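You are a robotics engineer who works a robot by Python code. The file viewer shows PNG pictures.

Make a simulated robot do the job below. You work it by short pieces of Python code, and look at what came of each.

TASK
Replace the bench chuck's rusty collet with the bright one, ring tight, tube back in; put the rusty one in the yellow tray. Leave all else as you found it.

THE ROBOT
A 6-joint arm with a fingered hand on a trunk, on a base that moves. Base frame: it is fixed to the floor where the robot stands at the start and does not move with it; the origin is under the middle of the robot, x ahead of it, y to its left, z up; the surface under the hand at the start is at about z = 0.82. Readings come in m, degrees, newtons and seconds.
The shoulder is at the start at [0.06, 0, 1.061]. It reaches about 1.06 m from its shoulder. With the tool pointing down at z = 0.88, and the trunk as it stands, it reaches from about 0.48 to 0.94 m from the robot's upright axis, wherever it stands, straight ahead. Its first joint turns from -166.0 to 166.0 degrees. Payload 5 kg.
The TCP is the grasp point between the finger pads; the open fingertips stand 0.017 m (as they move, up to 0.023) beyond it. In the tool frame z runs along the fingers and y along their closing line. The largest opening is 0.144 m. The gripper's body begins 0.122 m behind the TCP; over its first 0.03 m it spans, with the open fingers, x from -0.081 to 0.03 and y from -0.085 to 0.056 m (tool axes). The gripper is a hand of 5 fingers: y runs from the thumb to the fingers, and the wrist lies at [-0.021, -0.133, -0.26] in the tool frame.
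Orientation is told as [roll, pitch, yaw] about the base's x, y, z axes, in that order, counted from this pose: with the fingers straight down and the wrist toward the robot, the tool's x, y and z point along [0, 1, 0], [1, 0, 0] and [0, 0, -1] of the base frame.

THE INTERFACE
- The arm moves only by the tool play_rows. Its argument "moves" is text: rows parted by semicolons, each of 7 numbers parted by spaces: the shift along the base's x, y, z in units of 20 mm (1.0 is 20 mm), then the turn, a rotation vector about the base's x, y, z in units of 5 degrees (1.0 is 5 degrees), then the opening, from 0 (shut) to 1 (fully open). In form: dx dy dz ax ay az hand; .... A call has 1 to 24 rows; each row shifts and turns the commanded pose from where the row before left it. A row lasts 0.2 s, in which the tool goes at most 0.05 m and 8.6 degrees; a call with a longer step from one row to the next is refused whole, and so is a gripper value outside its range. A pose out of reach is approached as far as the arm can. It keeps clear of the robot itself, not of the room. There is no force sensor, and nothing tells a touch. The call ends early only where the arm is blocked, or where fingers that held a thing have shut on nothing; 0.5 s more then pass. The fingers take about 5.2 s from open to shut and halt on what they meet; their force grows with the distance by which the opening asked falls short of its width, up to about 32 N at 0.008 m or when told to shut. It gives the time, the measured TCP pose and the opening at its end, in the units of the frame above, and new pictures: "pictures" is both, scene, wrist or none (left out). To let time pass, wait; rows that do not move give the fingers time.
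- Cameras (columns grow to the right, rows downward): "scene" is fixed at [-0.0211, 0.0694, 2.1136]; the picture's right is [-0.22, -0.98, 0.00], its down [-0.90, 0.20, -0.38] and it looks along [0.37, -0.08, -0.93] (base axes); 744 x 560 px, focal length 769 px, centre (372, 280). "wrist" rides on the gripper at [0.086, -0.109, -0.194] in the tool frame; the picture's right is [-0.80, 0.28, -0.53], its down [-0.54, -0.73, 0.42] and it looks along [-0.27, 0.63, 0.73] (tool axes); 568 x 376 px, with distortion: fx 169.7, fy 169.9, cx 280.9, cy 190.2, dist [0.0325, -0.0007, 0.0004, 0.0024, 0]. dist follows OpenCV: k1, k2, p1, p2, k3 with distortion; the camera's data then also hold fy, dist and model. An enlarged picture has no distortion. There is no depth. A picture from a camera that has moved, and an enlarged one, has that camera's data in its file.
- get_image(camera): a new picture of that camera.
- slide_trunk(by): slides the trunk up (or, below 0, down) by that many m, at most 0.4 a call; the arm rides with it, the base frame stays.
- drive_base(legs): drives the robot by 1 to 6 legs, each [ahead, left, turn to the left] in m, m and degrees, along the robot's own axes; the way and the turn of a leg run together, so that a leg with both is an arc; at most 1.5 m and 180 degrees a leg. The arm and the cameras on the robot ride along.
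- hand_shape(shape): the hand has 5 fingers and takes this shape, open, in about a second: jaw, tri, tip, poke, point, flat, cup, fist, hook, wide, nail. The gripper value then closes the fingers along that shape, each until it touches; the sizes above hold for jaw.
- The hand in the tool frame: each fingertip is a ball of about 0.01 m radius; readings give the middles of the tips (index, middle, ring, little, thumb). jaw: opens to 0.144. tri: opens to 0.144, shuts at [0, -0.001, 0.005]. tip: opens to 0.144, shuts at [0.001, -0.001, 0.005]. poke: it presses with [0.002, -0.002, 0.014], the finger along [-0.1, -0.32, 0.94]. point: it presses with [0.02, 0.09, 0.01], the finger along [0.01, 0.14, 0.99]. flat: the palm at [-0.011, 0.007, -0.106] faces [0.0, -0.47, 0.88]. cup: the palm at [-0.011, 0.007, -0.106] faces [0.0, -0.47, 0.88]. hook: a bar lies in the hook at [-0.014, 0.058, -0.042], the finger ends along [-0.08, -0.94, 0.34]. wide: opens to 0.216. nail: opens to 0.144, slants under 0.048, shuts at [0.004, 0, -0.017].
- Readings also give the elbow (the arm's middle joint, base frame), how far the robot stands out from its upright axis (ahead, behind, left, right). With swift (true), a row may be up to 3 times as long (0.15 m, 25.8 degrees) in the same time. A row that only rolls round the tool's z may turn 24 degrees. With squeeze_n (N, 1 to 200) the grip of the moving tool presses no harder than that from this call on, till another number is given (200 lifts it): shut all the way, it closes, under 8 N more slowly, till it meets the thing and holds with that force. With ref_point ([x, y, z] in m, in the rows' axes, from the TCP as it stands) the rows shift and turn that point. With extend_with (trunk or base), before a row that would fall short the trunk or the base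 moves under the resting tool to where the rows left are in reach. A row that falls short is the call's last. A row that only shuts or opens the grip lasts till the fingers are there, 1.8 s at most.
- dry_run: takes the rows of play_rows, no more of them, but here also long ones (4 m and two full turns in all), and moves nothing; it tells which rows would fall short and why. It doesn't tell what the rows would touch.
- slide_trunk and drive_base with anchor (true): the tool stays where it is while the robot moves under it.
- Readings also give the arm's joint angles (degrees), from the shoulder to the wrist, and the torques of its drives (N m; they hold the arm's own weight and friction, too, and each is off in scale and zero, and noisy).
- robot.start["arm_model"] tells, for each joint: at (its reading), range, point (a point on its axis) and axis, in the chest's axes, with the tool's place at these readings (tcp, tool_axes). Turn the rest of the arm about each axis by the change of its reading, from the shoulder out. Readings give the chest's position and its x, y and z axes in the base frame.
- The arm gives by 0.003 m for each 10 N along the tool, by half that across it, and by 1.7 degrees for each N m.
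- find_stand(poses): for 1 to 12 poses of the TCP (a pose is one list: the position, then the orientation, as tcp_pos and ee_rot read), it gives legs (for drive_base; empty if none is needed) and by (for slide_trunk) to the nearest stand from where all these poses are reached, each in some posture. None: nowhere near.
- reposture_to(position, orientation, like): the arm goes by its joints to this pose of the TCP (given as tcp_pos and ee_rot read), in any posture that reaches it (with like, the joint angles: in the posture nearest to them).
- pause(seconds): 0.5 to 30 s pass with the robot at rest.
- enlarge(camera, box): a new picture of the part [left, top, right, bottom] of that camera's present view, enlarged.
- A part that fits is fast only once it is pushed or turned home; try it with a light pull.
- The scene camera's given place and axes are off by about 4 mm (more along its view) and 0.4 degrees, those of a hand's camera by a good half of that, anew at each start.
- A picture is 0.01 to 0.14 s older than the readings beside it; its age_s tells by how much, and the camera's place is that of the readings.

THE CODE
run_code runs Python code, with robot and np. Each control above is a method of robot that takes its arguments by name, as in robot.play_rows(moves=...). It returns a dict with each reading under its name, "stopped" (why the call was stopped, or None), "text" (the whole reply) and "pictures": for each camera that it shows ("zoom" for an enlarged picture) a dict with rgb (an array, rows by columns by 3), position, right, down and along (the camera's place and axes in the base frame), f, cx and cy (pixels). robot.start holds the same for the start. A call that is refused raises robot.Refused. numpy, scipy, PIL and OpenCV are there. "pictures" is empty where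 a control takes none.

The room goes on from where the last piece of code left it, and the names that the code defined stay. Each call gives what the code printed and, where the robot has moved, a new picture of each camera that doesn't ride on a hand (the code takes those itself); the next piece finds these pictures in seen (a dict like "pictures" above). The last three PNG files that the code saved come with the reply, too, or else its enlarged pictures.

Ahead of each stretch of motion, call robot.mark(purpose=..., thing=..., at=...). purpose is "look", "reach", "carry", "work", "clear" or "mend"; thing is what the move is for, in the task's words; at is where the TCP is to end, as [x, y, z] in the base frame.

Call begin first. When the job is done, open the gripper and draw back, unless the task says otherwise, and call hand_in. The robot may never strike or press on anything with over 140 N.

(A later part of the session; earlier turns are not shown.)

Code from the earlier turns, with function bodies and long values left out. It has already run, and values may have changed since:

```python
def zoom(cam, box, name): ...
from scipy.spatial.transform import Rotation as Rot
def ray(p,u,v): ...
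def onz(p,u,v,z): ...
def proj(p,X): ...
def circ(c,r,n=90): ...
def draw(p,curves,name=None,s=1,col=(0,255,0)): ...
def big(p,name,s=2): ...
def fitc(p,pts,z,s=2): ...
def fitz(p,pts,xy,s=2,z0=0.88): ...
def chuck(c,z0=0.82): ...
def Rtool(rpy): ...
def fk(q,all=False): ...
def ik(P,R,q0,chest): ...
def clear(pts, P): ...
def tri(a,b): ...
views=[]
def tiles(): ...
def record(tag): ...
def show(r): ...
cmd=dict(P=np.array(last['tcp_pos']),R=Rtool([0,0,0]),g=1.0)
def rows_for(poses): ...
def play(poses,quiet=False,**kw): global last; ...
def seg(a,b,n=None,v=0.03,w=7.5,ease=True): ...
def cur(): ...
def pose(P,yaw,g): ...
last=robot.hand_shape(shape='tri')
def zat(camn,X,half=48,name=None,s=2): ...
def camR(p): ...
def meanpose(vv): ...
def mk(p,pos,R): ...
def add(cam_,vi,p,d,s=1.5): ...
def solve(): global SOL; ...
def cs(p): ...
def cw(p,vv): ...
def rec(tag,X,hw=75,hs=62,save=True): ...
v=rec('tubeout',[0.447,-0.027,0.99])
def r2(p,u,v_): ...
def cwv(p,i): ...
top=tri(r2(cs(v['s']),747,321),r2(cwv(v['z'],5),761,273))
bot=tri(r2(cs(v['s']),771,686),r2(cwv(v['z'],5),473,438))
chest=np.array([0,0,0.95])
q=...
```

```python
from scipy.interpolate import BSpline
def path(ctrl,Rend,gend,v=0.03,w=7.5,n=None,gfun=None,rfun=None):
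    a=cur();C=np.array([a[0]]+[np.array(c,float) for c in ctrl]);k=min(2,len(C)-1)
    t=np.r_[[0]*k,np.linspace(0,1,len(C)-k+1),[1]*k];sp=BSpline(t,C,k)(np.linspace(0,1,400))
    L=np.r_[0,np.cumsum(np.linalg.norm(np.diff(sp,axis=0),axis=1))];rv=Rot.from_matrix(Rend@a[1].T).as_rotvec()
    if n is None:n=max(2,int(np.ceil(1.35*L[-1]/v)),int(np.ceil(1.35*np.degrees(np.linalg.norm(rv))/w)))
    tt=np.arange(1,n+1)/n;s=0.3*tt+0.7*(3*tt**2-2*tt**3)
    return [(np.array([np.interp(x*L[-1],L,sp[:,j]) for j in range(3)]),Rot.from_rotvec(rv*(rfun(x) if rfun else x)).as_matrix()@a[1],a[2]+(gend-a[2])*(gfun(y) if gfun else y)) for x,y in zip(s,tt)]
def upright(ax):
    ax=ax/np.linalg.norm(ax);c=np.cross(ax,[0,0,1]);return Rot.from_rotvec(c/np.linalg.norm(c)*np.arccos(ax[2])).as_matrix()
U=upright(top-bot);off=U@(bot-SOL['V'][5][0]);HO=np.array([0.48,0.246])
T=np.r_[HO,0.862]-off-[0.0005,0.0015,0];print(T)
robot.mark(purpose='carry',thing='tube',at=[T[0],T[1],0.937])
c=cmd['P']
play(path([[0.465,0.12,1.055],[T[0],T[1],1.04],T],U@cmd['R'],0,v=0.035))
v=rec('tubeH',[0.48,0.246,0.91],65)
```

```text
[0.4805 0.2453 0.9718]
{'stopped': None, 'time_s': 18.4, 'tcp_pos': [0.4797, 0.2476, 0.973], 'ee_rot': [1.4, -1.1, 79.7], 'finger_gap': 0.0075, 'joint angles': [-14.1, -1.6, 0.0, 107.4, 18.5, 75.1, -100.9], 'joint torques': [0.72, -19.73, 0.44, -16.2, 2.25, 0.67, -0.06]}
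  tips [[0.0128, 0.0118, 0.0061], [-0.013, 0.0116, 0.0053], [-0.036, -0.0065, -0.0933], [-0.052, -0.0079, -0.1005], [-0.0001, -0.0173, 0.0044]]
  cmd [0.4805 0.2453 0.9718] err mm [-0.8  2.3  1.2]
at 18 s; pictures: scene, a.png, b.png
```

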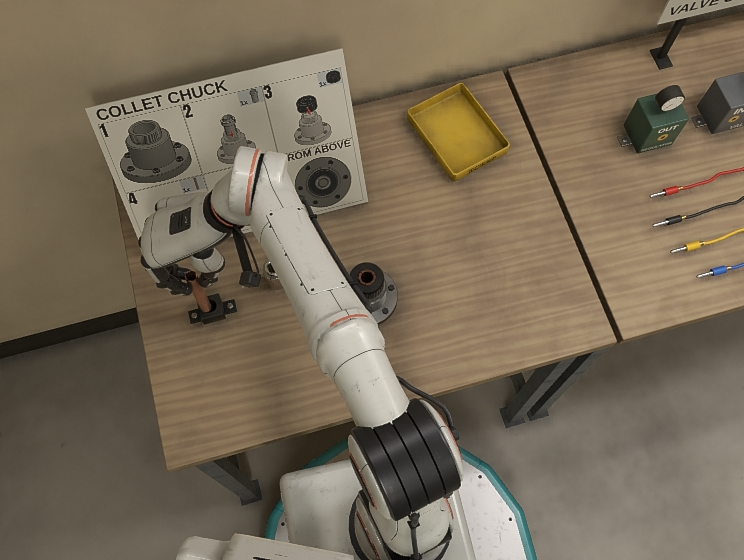

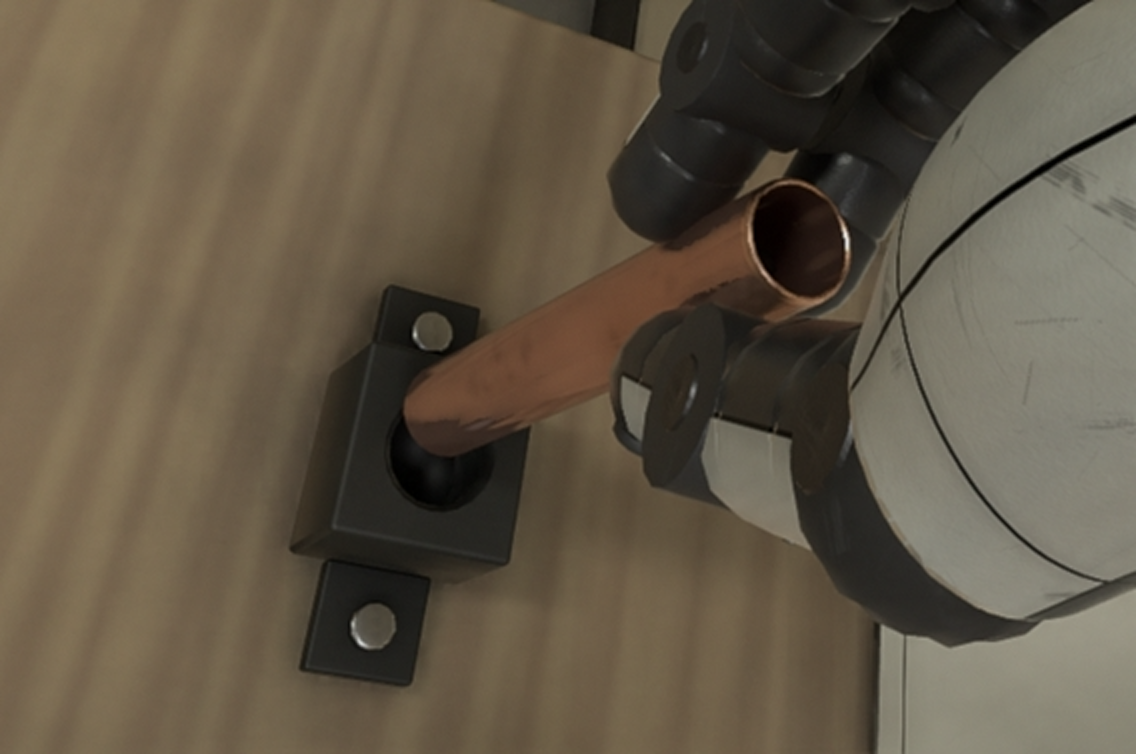

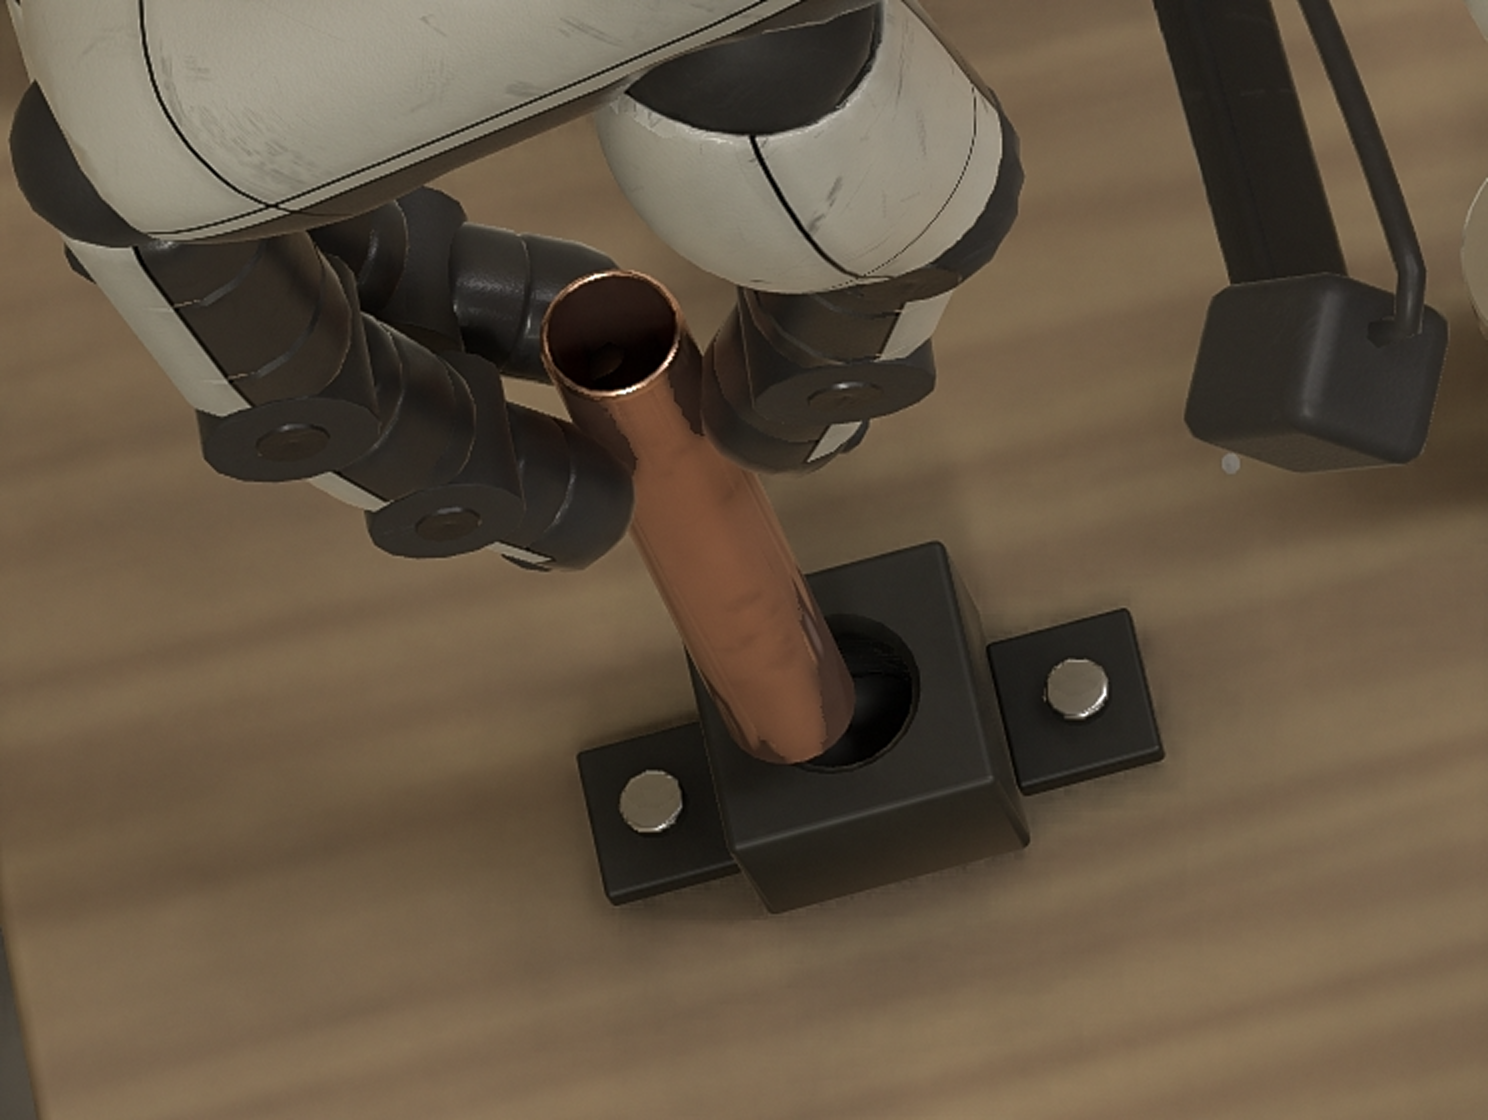

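```python
views.append(v)
add('w',6,v['z'],{'H':(440,455),'sc':(373,626),'k1':(332,528),'k2':(511,564),'kb':(290,549),'k3':(373,341)},2)
solve()
top=tri(r2(cs(v['s']),611,333),r2(cwv(v['z'],6),798,245));bot=tri(r2(cs(v['s']),787,702),r2(cwv(v['z'],6),445,408))
print(top,bot,np.linalg.norm(top-bot),SOL['V'][6][0])
cv_=[circ(top,0.0094),circ(bot,0.0094),circ(SOL['X']['H'],0.0124)]
draw(cwv(v['z'],6),cv_,'a.png',2);draw(cs(v['s']),cv_,'b.png',2);
```

```text
rms 0.5135198794160414 max 1.9448363289188393
[ 0.29  0.25  0.43  0.01  0.59  0.15 -0.26  2.36  1.65  0.01 -0.09 -0.02]
[[ 0.08 -0.3  -0.3  -0.03  0.   -0.02]
 [ 0.23  0.29  0.77  0.05  0.    0.01]
 [-0.4   0.01  0.13  0.01  0.03 -0.02]
 [ 0.05 -0.14 -0.62 -0.02 -0.06  0.  ]
 [ 0.32 -0.25 -0.11 -0.01 -0.01  0.01]
 [-0.31  0.3   0.21 -0.01  0.02  0.  ]
 [-0.01  0.08 -0.    0.   -0.   -0.  ]]
[ 0.4465 -0.0272  0.8409  0.0449 -1.3339] [0.8036 0.582  1.7903]
C [0.5115 0.1233 0.8897] [1.  0.8 1.8]
H [0.4797 0.2454 0.8504] [1.1 1.1 2.1]
RH [ 0.4465 -0.0272  0.9195] [0.8 0.6 1.7]
T [ 0.4468 -0.0273  0.9759] [0.8 0.6 1.5]
k1 [0.4618 0.2253 0.8494] [1.  0.9 2. ]
k2 [0.5003 0.2272 0.8504] [1.1 1.  2.1]
k3 [0.4594 0.2637 0.8497] [1.  1.  2.1]
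k4 [0.4985 0.2666 0.8491] [1.1 1.1 2.1]
kb [0.4617 0.2252 0.8209] [1.  1.  2.1]
sc [0.4821 0.2137 0.8276] [1.  0.9 2.1]
[0.4817 0.2486 0.9881] [0.4753 0.2513 0.861 ] 0.1273153230931003 [0.4794 0.2487 0.9728]
at 18 s; pictures: a.png, b.png
```

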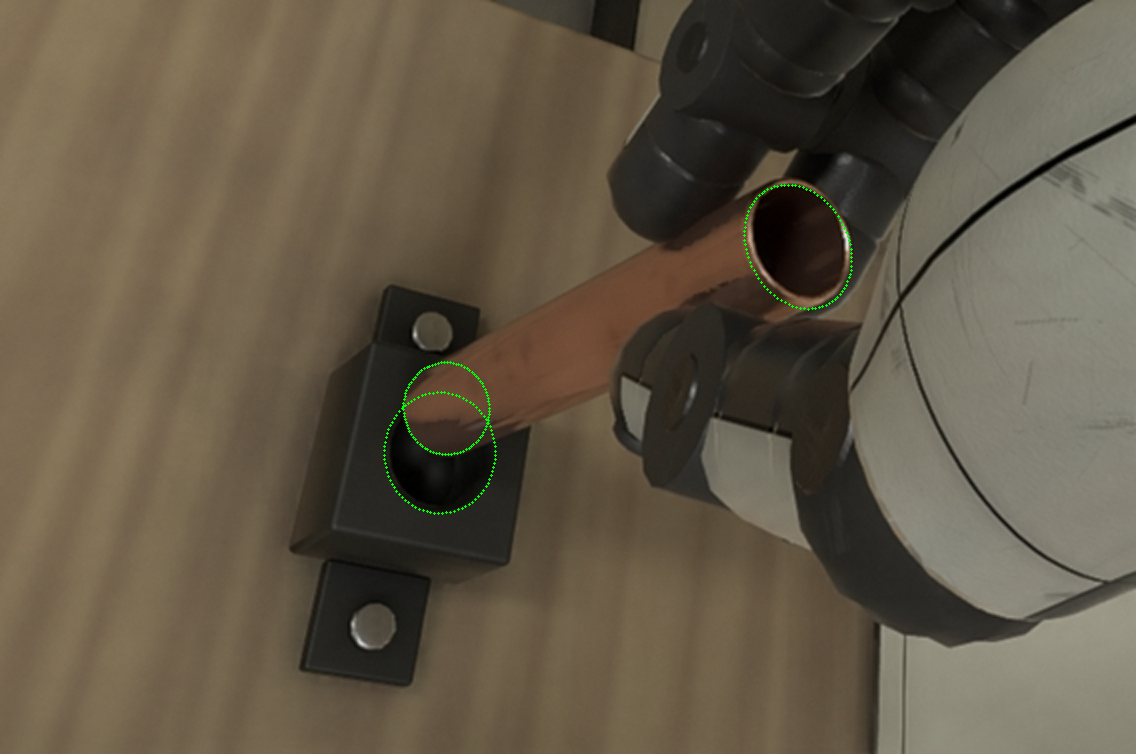

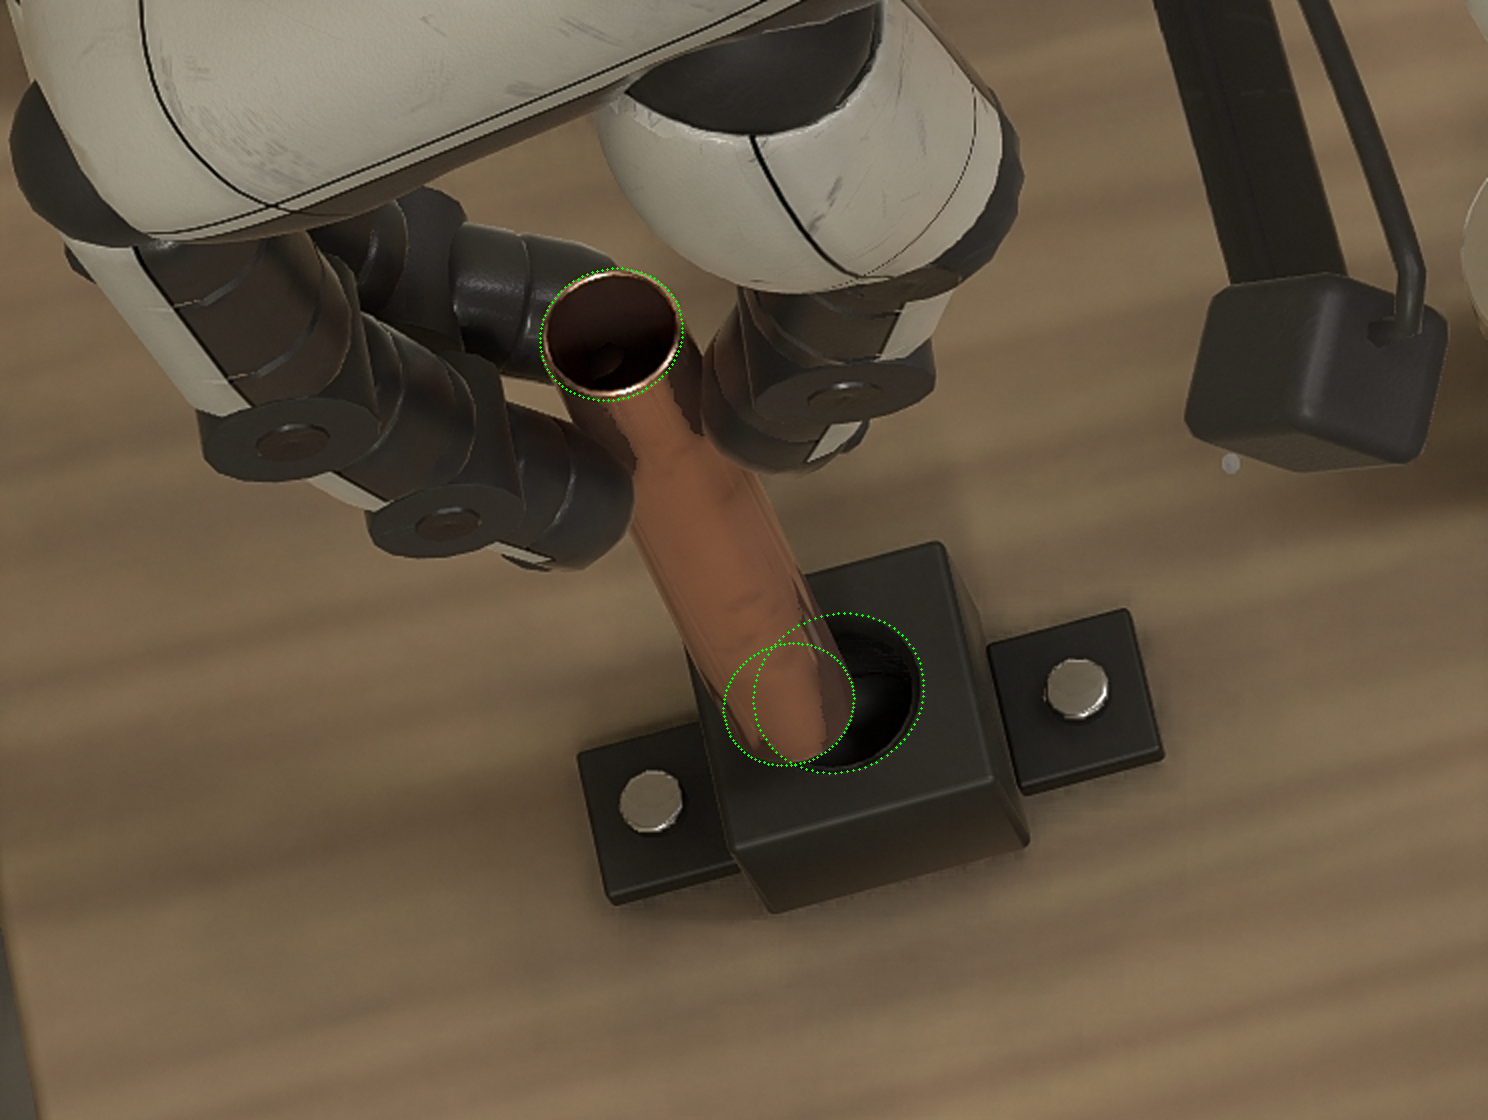

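```python
def corr(top,bot,Pact,target,frac=1.0):
    U=Rot.from_rotvec(Rot.from_matrix(upright(top-bot)).as_rotvec()*frac).as_matrix()
    Pn=np.array(target)-U@(bot-Pact)
    return (cmd['P']+Pn-Pact,U@cmd['R'],cmd['g'])
HO=SOL['X']['H'][:2].copy()
b=corr(top,bot,SOL['V'][6][0],[*HO,0.853]);print(b[0])
play(seg(cur(),b,n=4))
v=rec('tubeH2',[0.48,0.246,0.90],65)
cv_=[circ([*HO,0.853+0.128],0.0092),circ([*HO,0.853],0.0092)]
draw(cw(v['z'],v),cv_,'a.png',2);draw(cs(v['s']),cv_,'b.png',2);
```

```text
[0.4793 0.2419 0.9639]
{'stopped': None, 'time_s': 19.6, 'tcp_pos': [0.481, 0.2444, 0.9644], 'ee_rot': [-1.7, -0.5, 80.3], 'finger_gap': 0.0075, 'joint angles': [-14.7, -3.2, 0.0, 109.9, 18.9, 71.2, -101.6], 'joint torques': [0.78, -18.13, 0.4, -16.58, 2.17, 0.41, -0.04]}
  tips [[0.0128, 0.0118, 0.0061], [-0.013, 0.0116, 0.0053], [-0.036, -0.0065, -0.0933], [-0.052, -0.0079, -0.1005], [-0.0001, -0.0173, 0.0044]]
  cmd [0.4793 0.2419 0.9639] err mm [1.7 2.5 0.5]
at 20 s; pictures: scene, a.png, b.png
```

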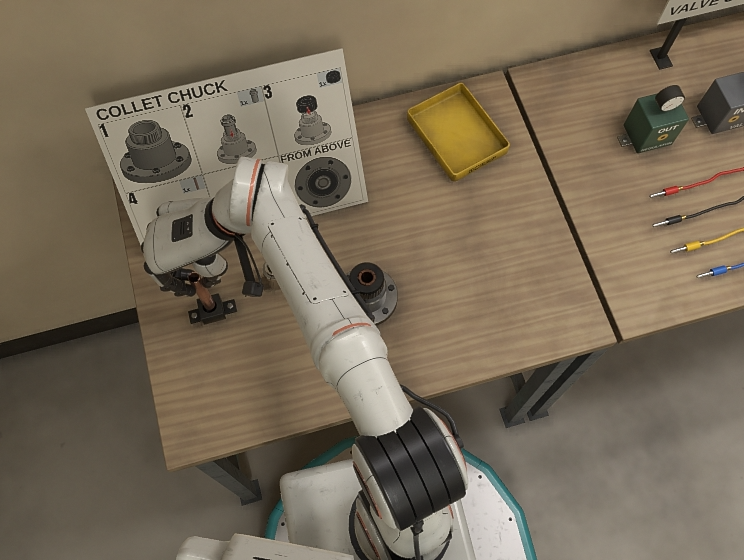

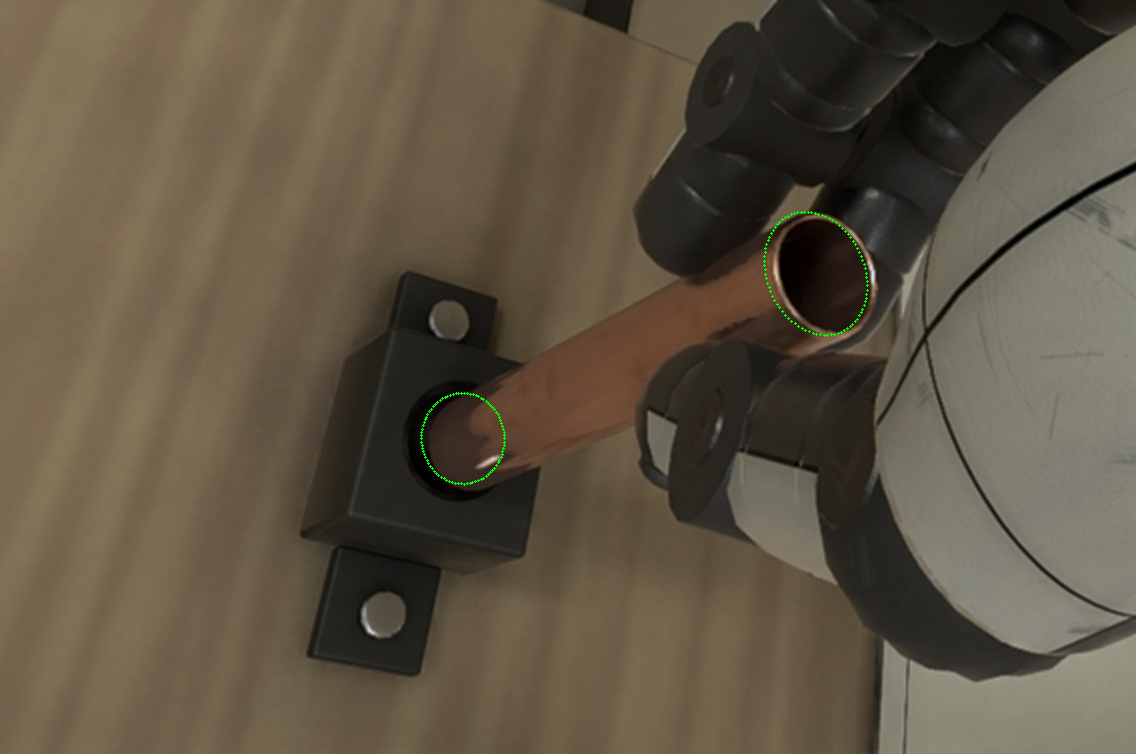

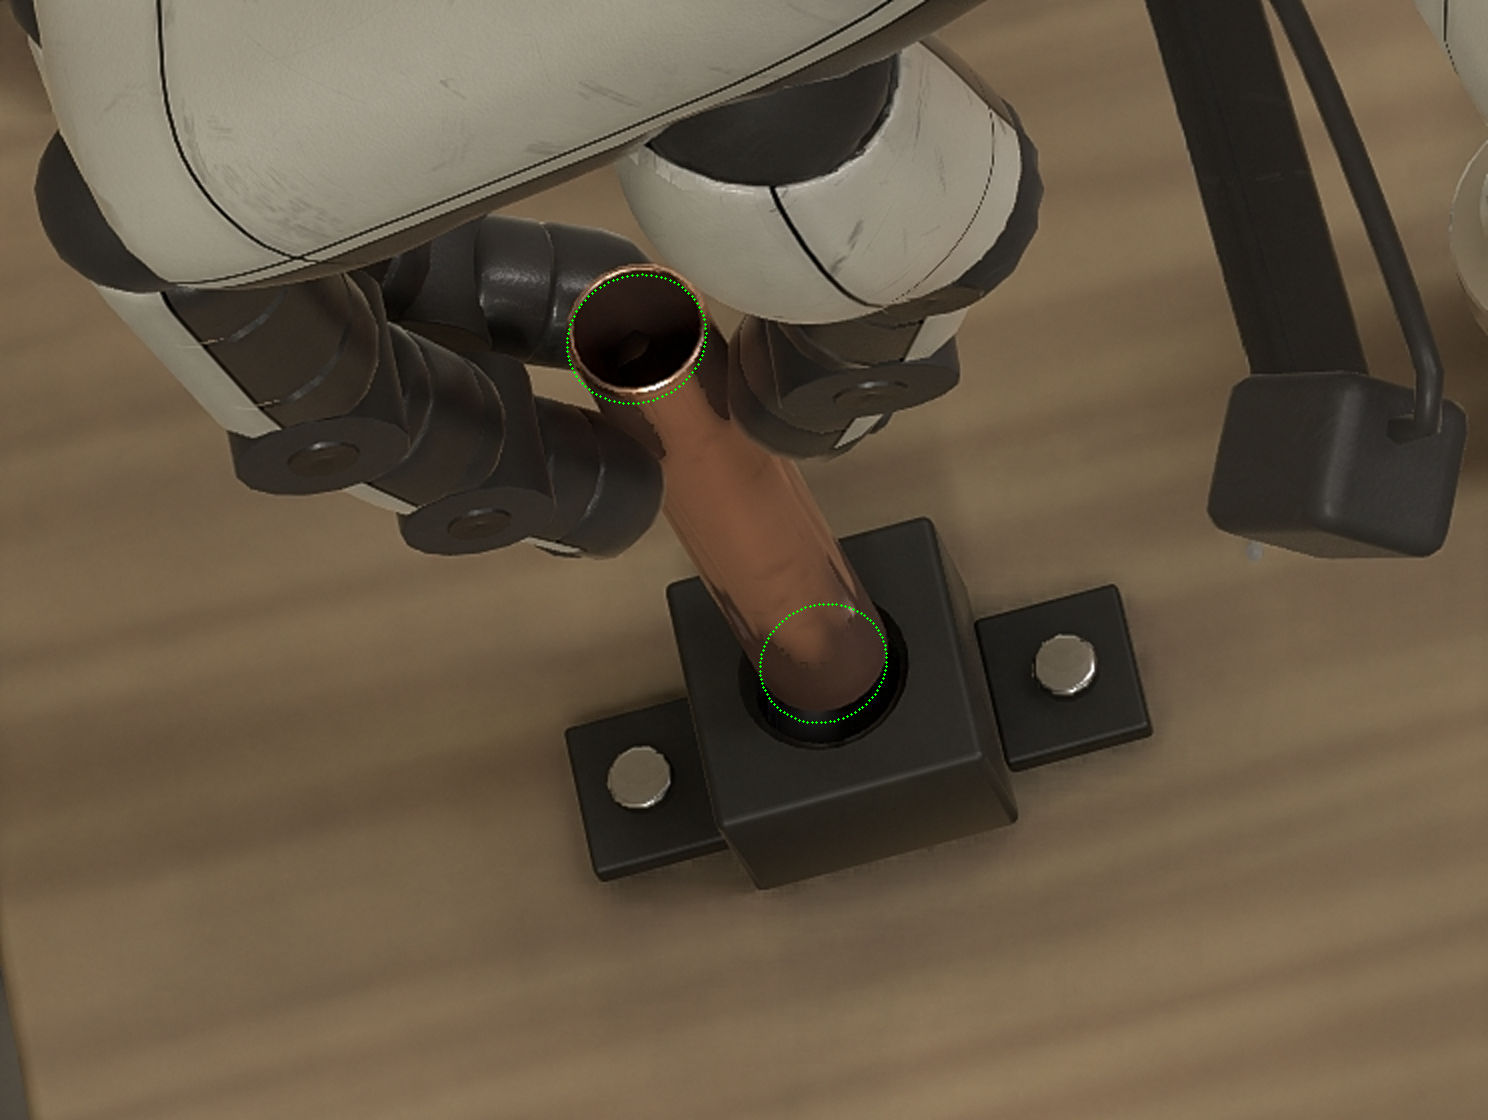

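```python
c=cur();a=(c[0]+[-0.001,0.0002,-0.003],c[1],0);b=(c[0]+[-0.001,0.0002,-0.027],c[1],0)
play([a]+seg(a,b,n=5))
v=rec('tubeH3',[0.48,0.246,0.89],65)
```

```text
{'stopped': None, 'time_s': 21.1, 'tcp_pos': [0.4771, 0.2428, 0.9387], 'ee_rot': [-1.7, -0.5, 80.4], 'finger_gap': 0.0069, 'joint angles': [-14.7, -2.6, 0.0, 113.1, 21.6, 67.7, -103.3], 'joint torques': [0.87, -17.84, 0.41, -15.62, 1.87, 0.34, -0.05]}
  tips [[0.0128, 0.0118, 0.0061], [-0.013, 0.0116, 0.0053], [-0.036, -0.0065, -0.0933], [-0.052, -0.0079, -0.1005], [-0.0001, -0.0173, 0.0044]]
  cmd [0.4783 0.2421 0.9369] err mm [-1.2  0.7  1.8]
at 21 s; pictures: scene, a.png, b.png
```

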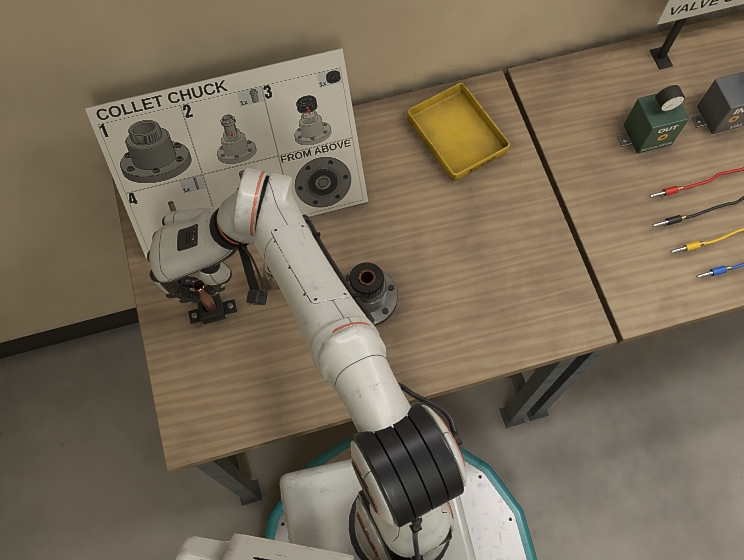

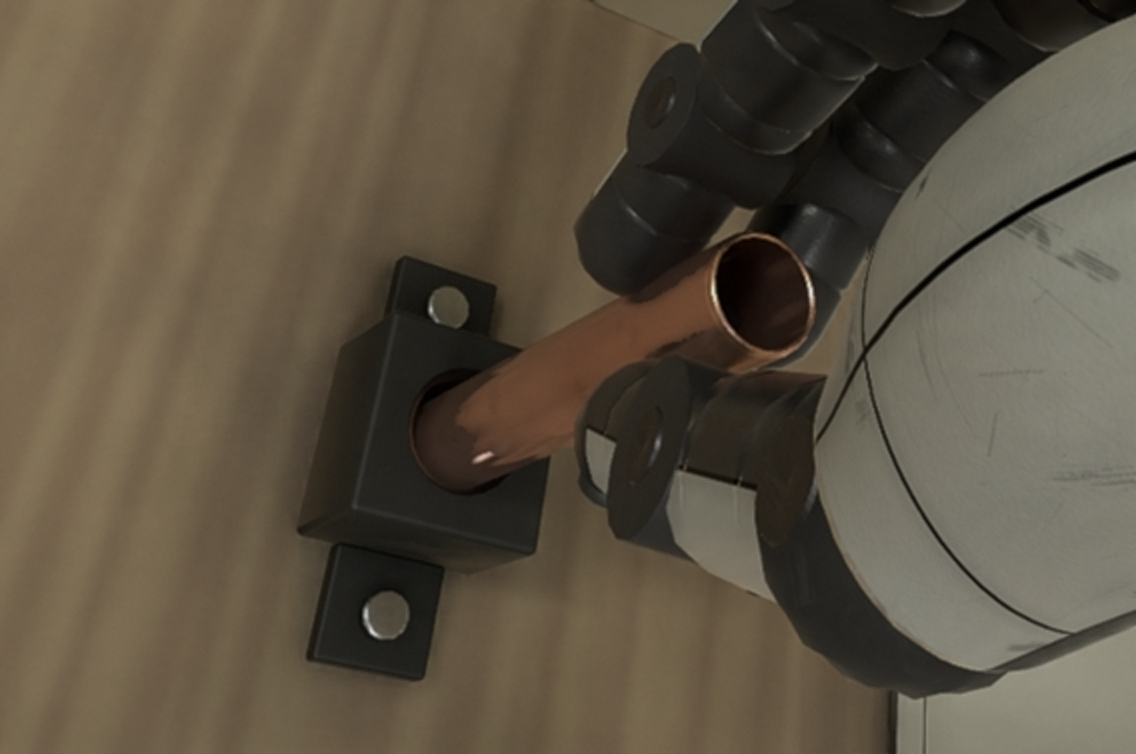

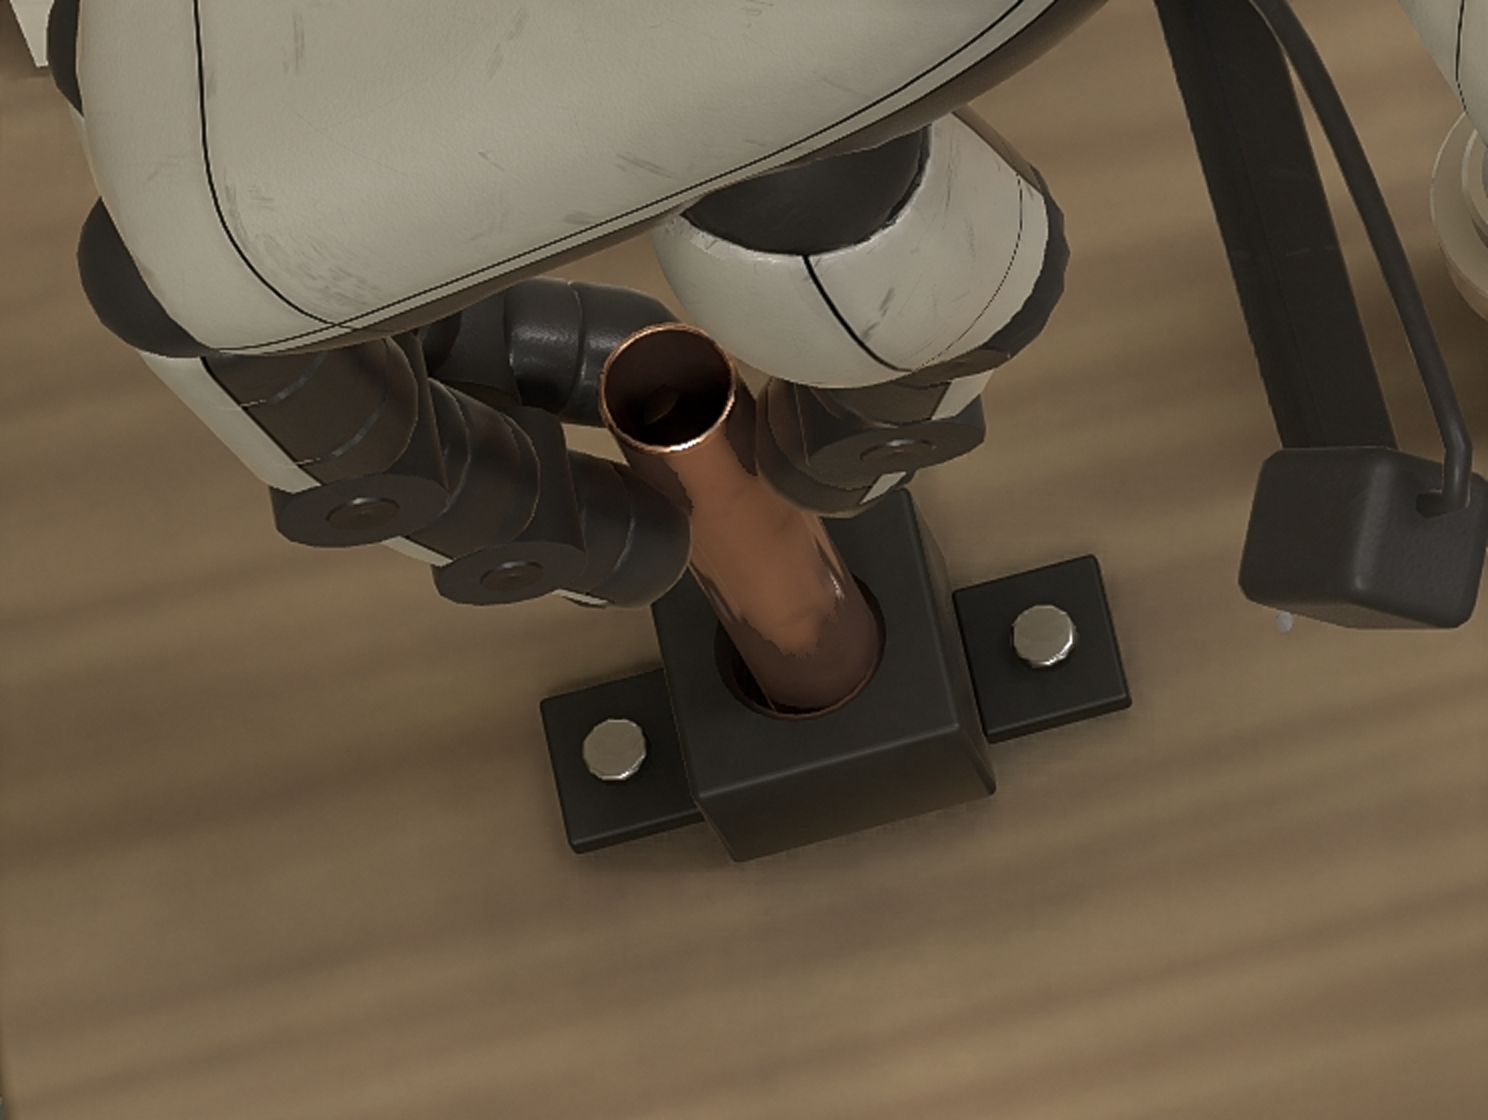

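```python
cmd['P']=cmd['P']+[0.0004,0.0018,0.0004]
TUBEPOSE=cur();CH=np.array([0.4466,-0.0272])
robot.mark(purpose='clear',thing='tube',at=[0.479,0.244,0.99])
c=cur();a=(c[0],c[1],0.22)
play([a]+seg(a,pose([0.479,0.244,0.99],80,0.3),n=4))
def trap(n,k=3):
    w=np.minimum(1,np.minimum(np.arange(1,n+1),np.arange(n,0,-1))/k);return np.cumsum(w)/w.sum()
ps=path([[0.46,0.12,1.01],[*CH,1.0],[*CH,0.95]],cmd['R'],0.57,n=24)
ps=[(p[0],Rtool([0,0,80-185*s]),p[2]) for p,s in zip(ps,trap(24))]
print(robot.dry_run(moves=rows_for(ps)[0])['text'])
zat('scene',[0.49,0.246,0.9],62,'a.png',1);
```

```text
{'stopped': None, 'time_s': 23.6, 'tcp_pos': [0.4778, 0.2427, 0.991], 'ee_rot': [-0.2, -0.2, 79.8], 'finger_gap': 0.0429, 'joint angles': [-14.3, -3.3, 0.0, 106.3, 15.9, 76.3, -99.8], 'joint torques': [1.73, -18.34, 0.29, -16.41, 2.12, 0.56, -0.05]}
  tips [[0.0133, 0.0313, 0.0053], [-0.0134, 0.0316, 0.0046], [-0.036, -0.0097, -0.079], [-0.0512, -0.0118, -0.0882], [-0.0005, -0.0333, 0.0043]]
  cmd [0.479 0.244 0.99 ] err mm [-1.2 -1.3  1. ]
every row is in reach
fingertips at the last pose, as now bent (base frame): [[0.451, -0.061, 0.944], [0.426, -0.055, 0.945], [0.414, -0.009, 1.029], [0.4, -0.003, 1.038], [0.455, 0.004, 0.946]]
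at 24 s; pictures: scene, a.png
```

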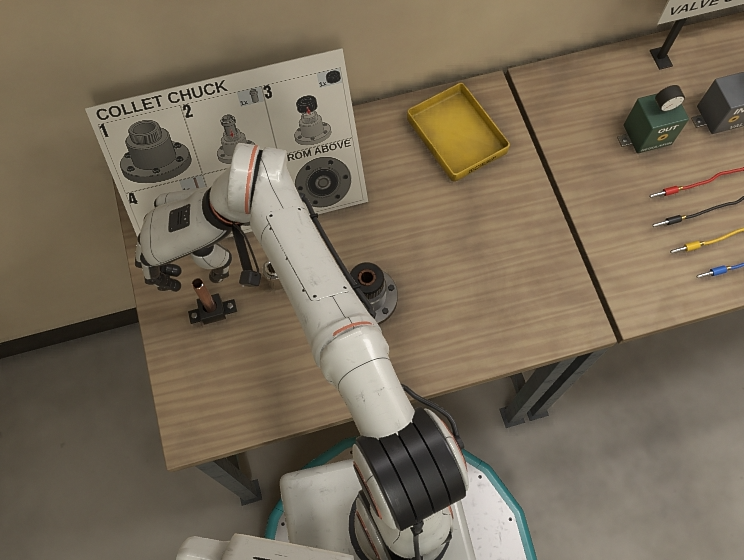

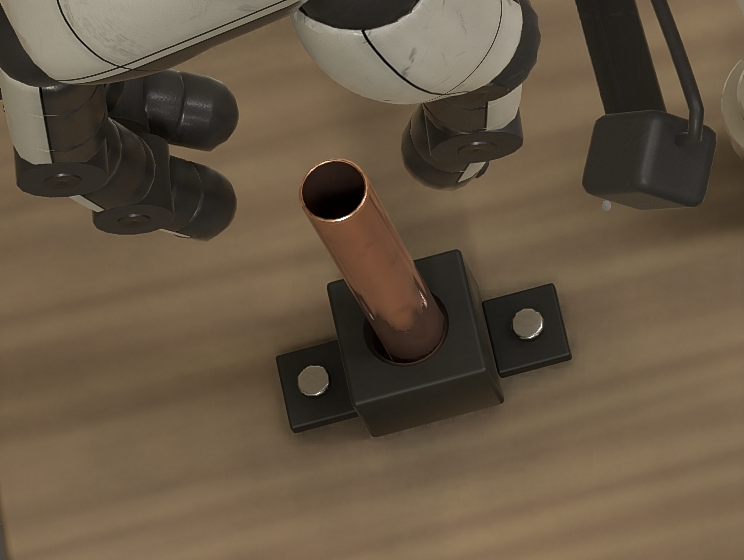

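```python
robot.mark(purpose='reach',thing='ring',at=[*CH,0.909])
play(ps)
v=rec('ringabove',[*CH,0.91],75)
def chuckm(c=None):
    c=CH if c is None else c
    return [circ([*c,z],r) for z,r in [(0.8365,0.0543),(0.880,0.034),(0.916,0.0295),(0.9195,0.0151)]]
draw(cw(v['z'],v),chuckm(),'a.png',2);draw(cs(v['s']),chuckm(),'b.png',2);
```

```text
{'stopped': None, 'time_s': 28.6, 'tcp_pos': [0.4471, -0.0278, 0.9498], 'ee_rot': [0.2, 0.0, -105.1], 'finger_gap': 0.081, 'joint angles': [-14.8, -4.2, 0.0, 113.0, -67.8, 111.4, 88.7], 'joint torques': [1.57, -15.78, 0.32, -14.3, -2.06, 0.06, -0.14]}
  tips [[0.0119, 0.0508, 0.0066], [-0.0116, 0.0515, 0.0059], [-0.036, -0.0097, -0.079], [-0.0512, -0.0118, -0.0882], [0.0, -0.0523, 0.0044]]
  cmd [ 0.4466 -0.0272  0.95  ] err mm [ 0.5 -0.6 -0.2]
at 29 s; pictures: scene, a.png, b.png
```

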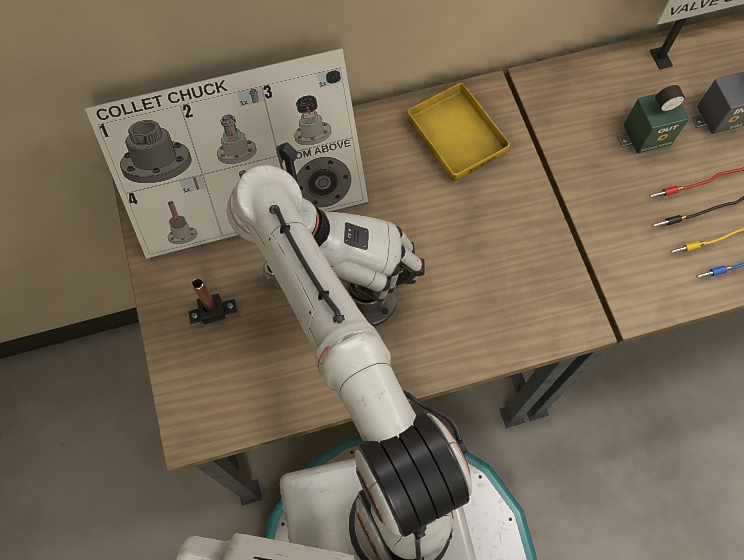

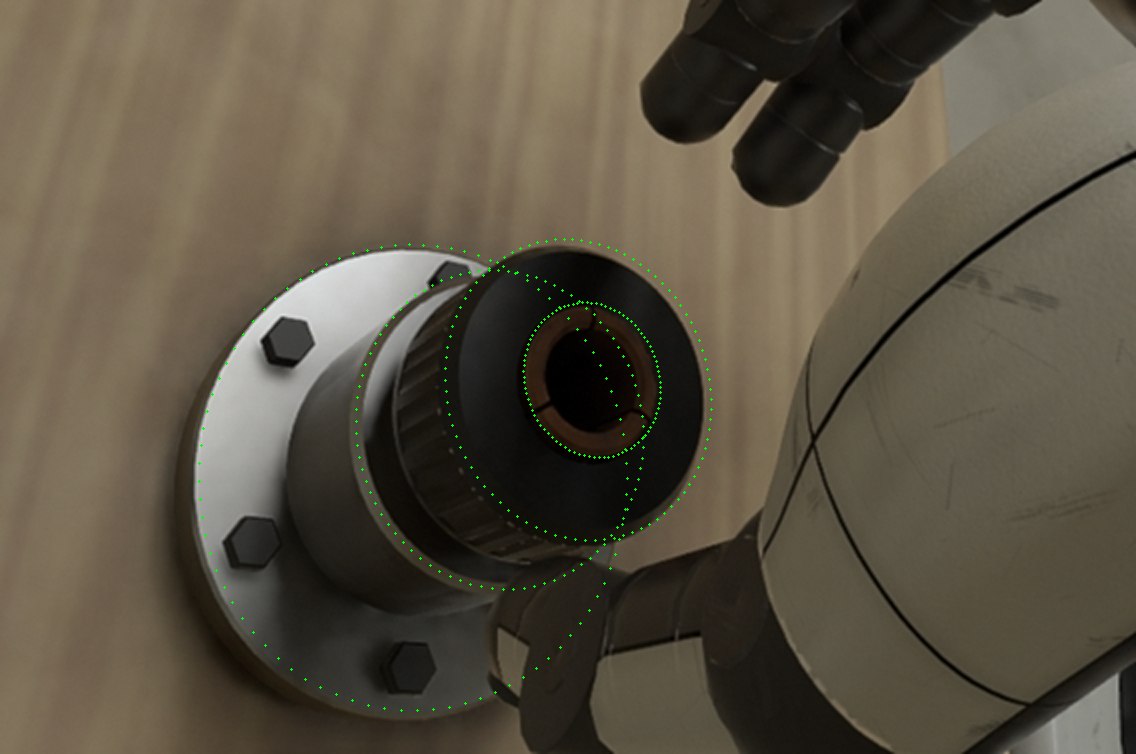

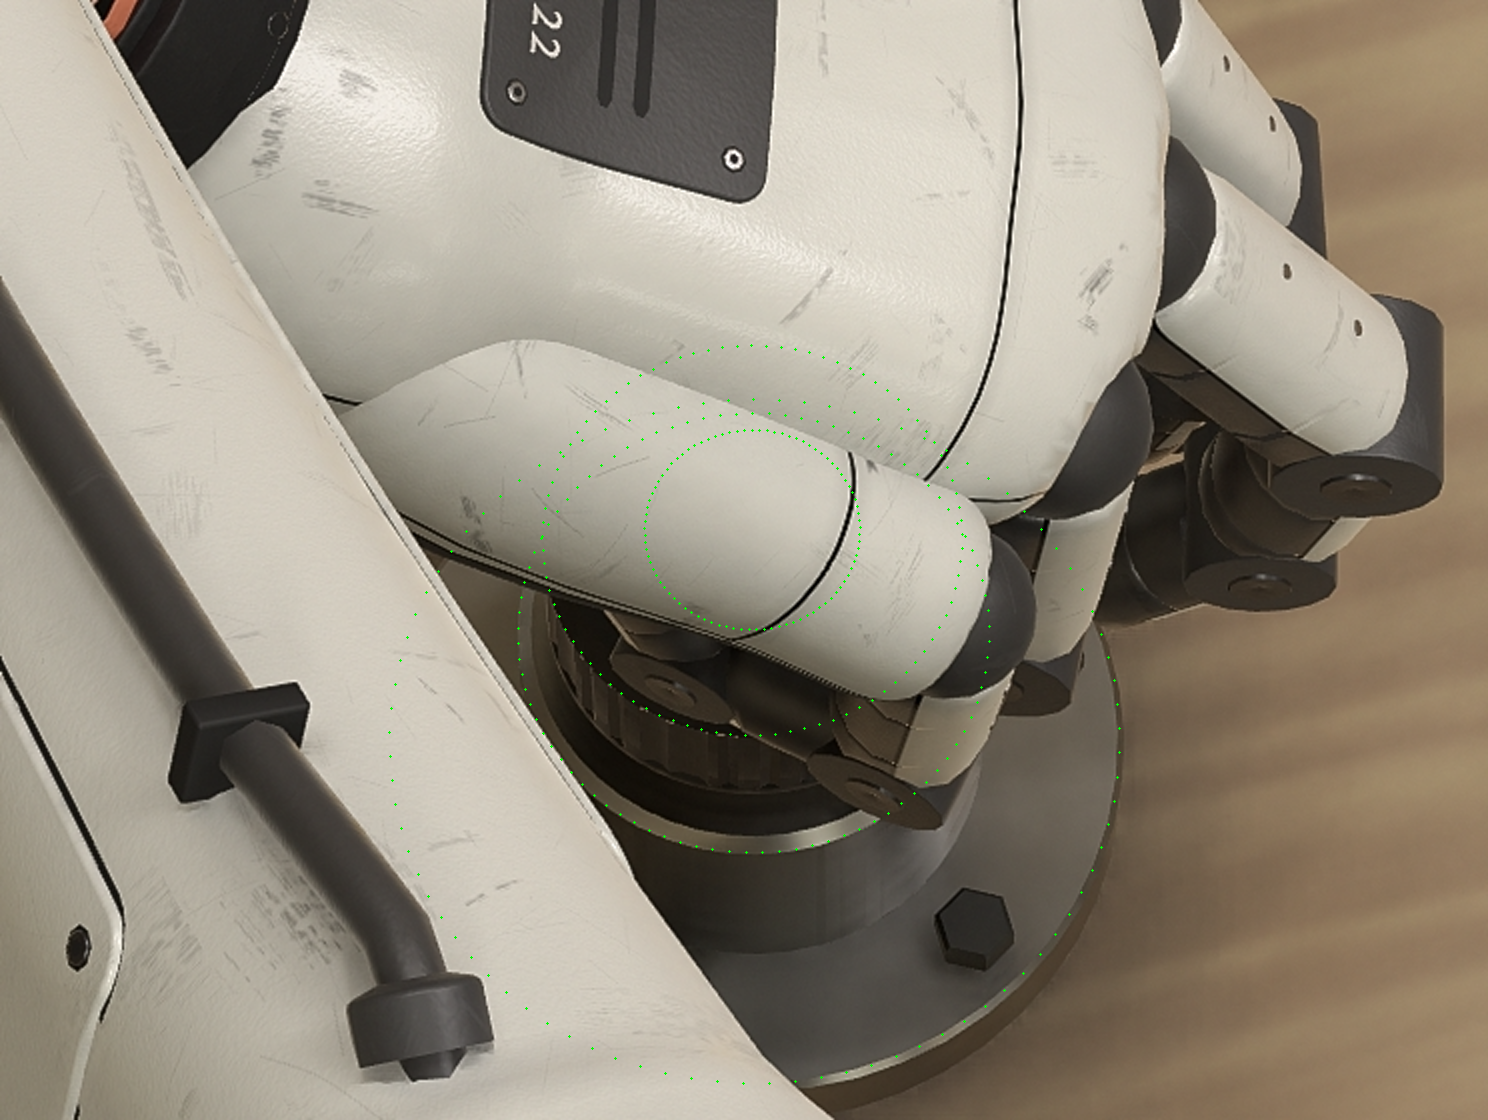

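```python
views.append(v)
add('w',7,v['z'],{'b335':(290,340),'b35':(254,541),'b95':(411,667),'RH':(589,382)})
solve();CH=SOL['B'][:2].copy()
a=pose([*CH,0.909],-105,0.52)
play(seg(cur(),a,n=4)+[(a[0],a[1],0.3)],squeeze_n=200)
v=rec('ringgrip',[*CH,0.905],75,save=False);big(v['z'],'a.png')
```

```text
rms 0.5055690003447174 max 2.144646874143774
[ 0.5  -0.47  0.37  0.05  0.59  0.18 -0.5   2.55  2.08 -0.01 -0.08 -0.04]
[[ 0.03 -0.18 -0.25 -0.02  0.   -0.02]
 [ 0.17  0.4   0.72  0.05  0.    0.01]
 [-0.31  0.05  0.05 -0.    0.03 -0.02]
 [ 0.1  -0.15 -0.66 -0.02 -0.07  0.  ]
 [ 0.38 -0.27 -0.12 -0.01 -0.01  0.01]
 [-0.25  0.28  0.21 -0.01  0.02  0.  ]
 [-0.01  0.24  0.03  0.01 -0.   -0.  ]
 [-0.13 -0.33  0.06 -0.01  0.    0.  ]]
[ 0.447  -0.0268  0.84    0.0449 -1.3223] [0.392  0.3897 1.2185]
C [0.5119 0.1238 0.8891] [0.7 0.6 1.4]
H [0.48   0.246  0.8498] [0.8 0.9 1.8]
RH [ 0.4469 -0.0269  0.9187] [0.4 0.4 1.1]
T [ 0.4472 -0.0269  0.9753] [0.5 0.4 1.1]
k1 [0.4621 0.2258 0.8487] [0.7 0.8 1.7]
k2 [0.5007 0.2277 0.8497] [0.8 0.8 1.8]
k3 [0.4597 0.2643 0.8491] [0.8 0.9 1.8]
k4 [0.4988 0.2672 0.8485] [0.9 0.9 1.8]
kb [0.462  0.2258 0.8203] [0.8 0.8 1.8]
sc [0.4824 0.2142 0.8269] [0.8 0.8 1.8]
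{'stopped': None, 'time_s': 31.0, 'tcp_pos': [0.4469, -0.027, 0.9099], 'ee_rot': [0.1, 0.0, -105.0], 'finger_gap': 0.0487, 'joint angles': [-15.0, -2.3, 0.0, 117.1, -64.3, 104.3, 95.2], 'joint torques': [2.08, -16.15, 0.37, -13.72, -2.45, 0.49, -0.07]}
  tips [[0.0124, 0.0345, 0.0056], [-0.0131, 0.0343, 0.0049], [-0.0358, -0.0102, -0.0862], [-0.0514, -0.0097, -0.0955], [0.0001, -0.0372, 0.0043]]
  cmd [ 0.447  -0.0268  0.909 ] err mm [-0.1 -0.2  0.9]
at 31 s; pictures: scene, a.png
```

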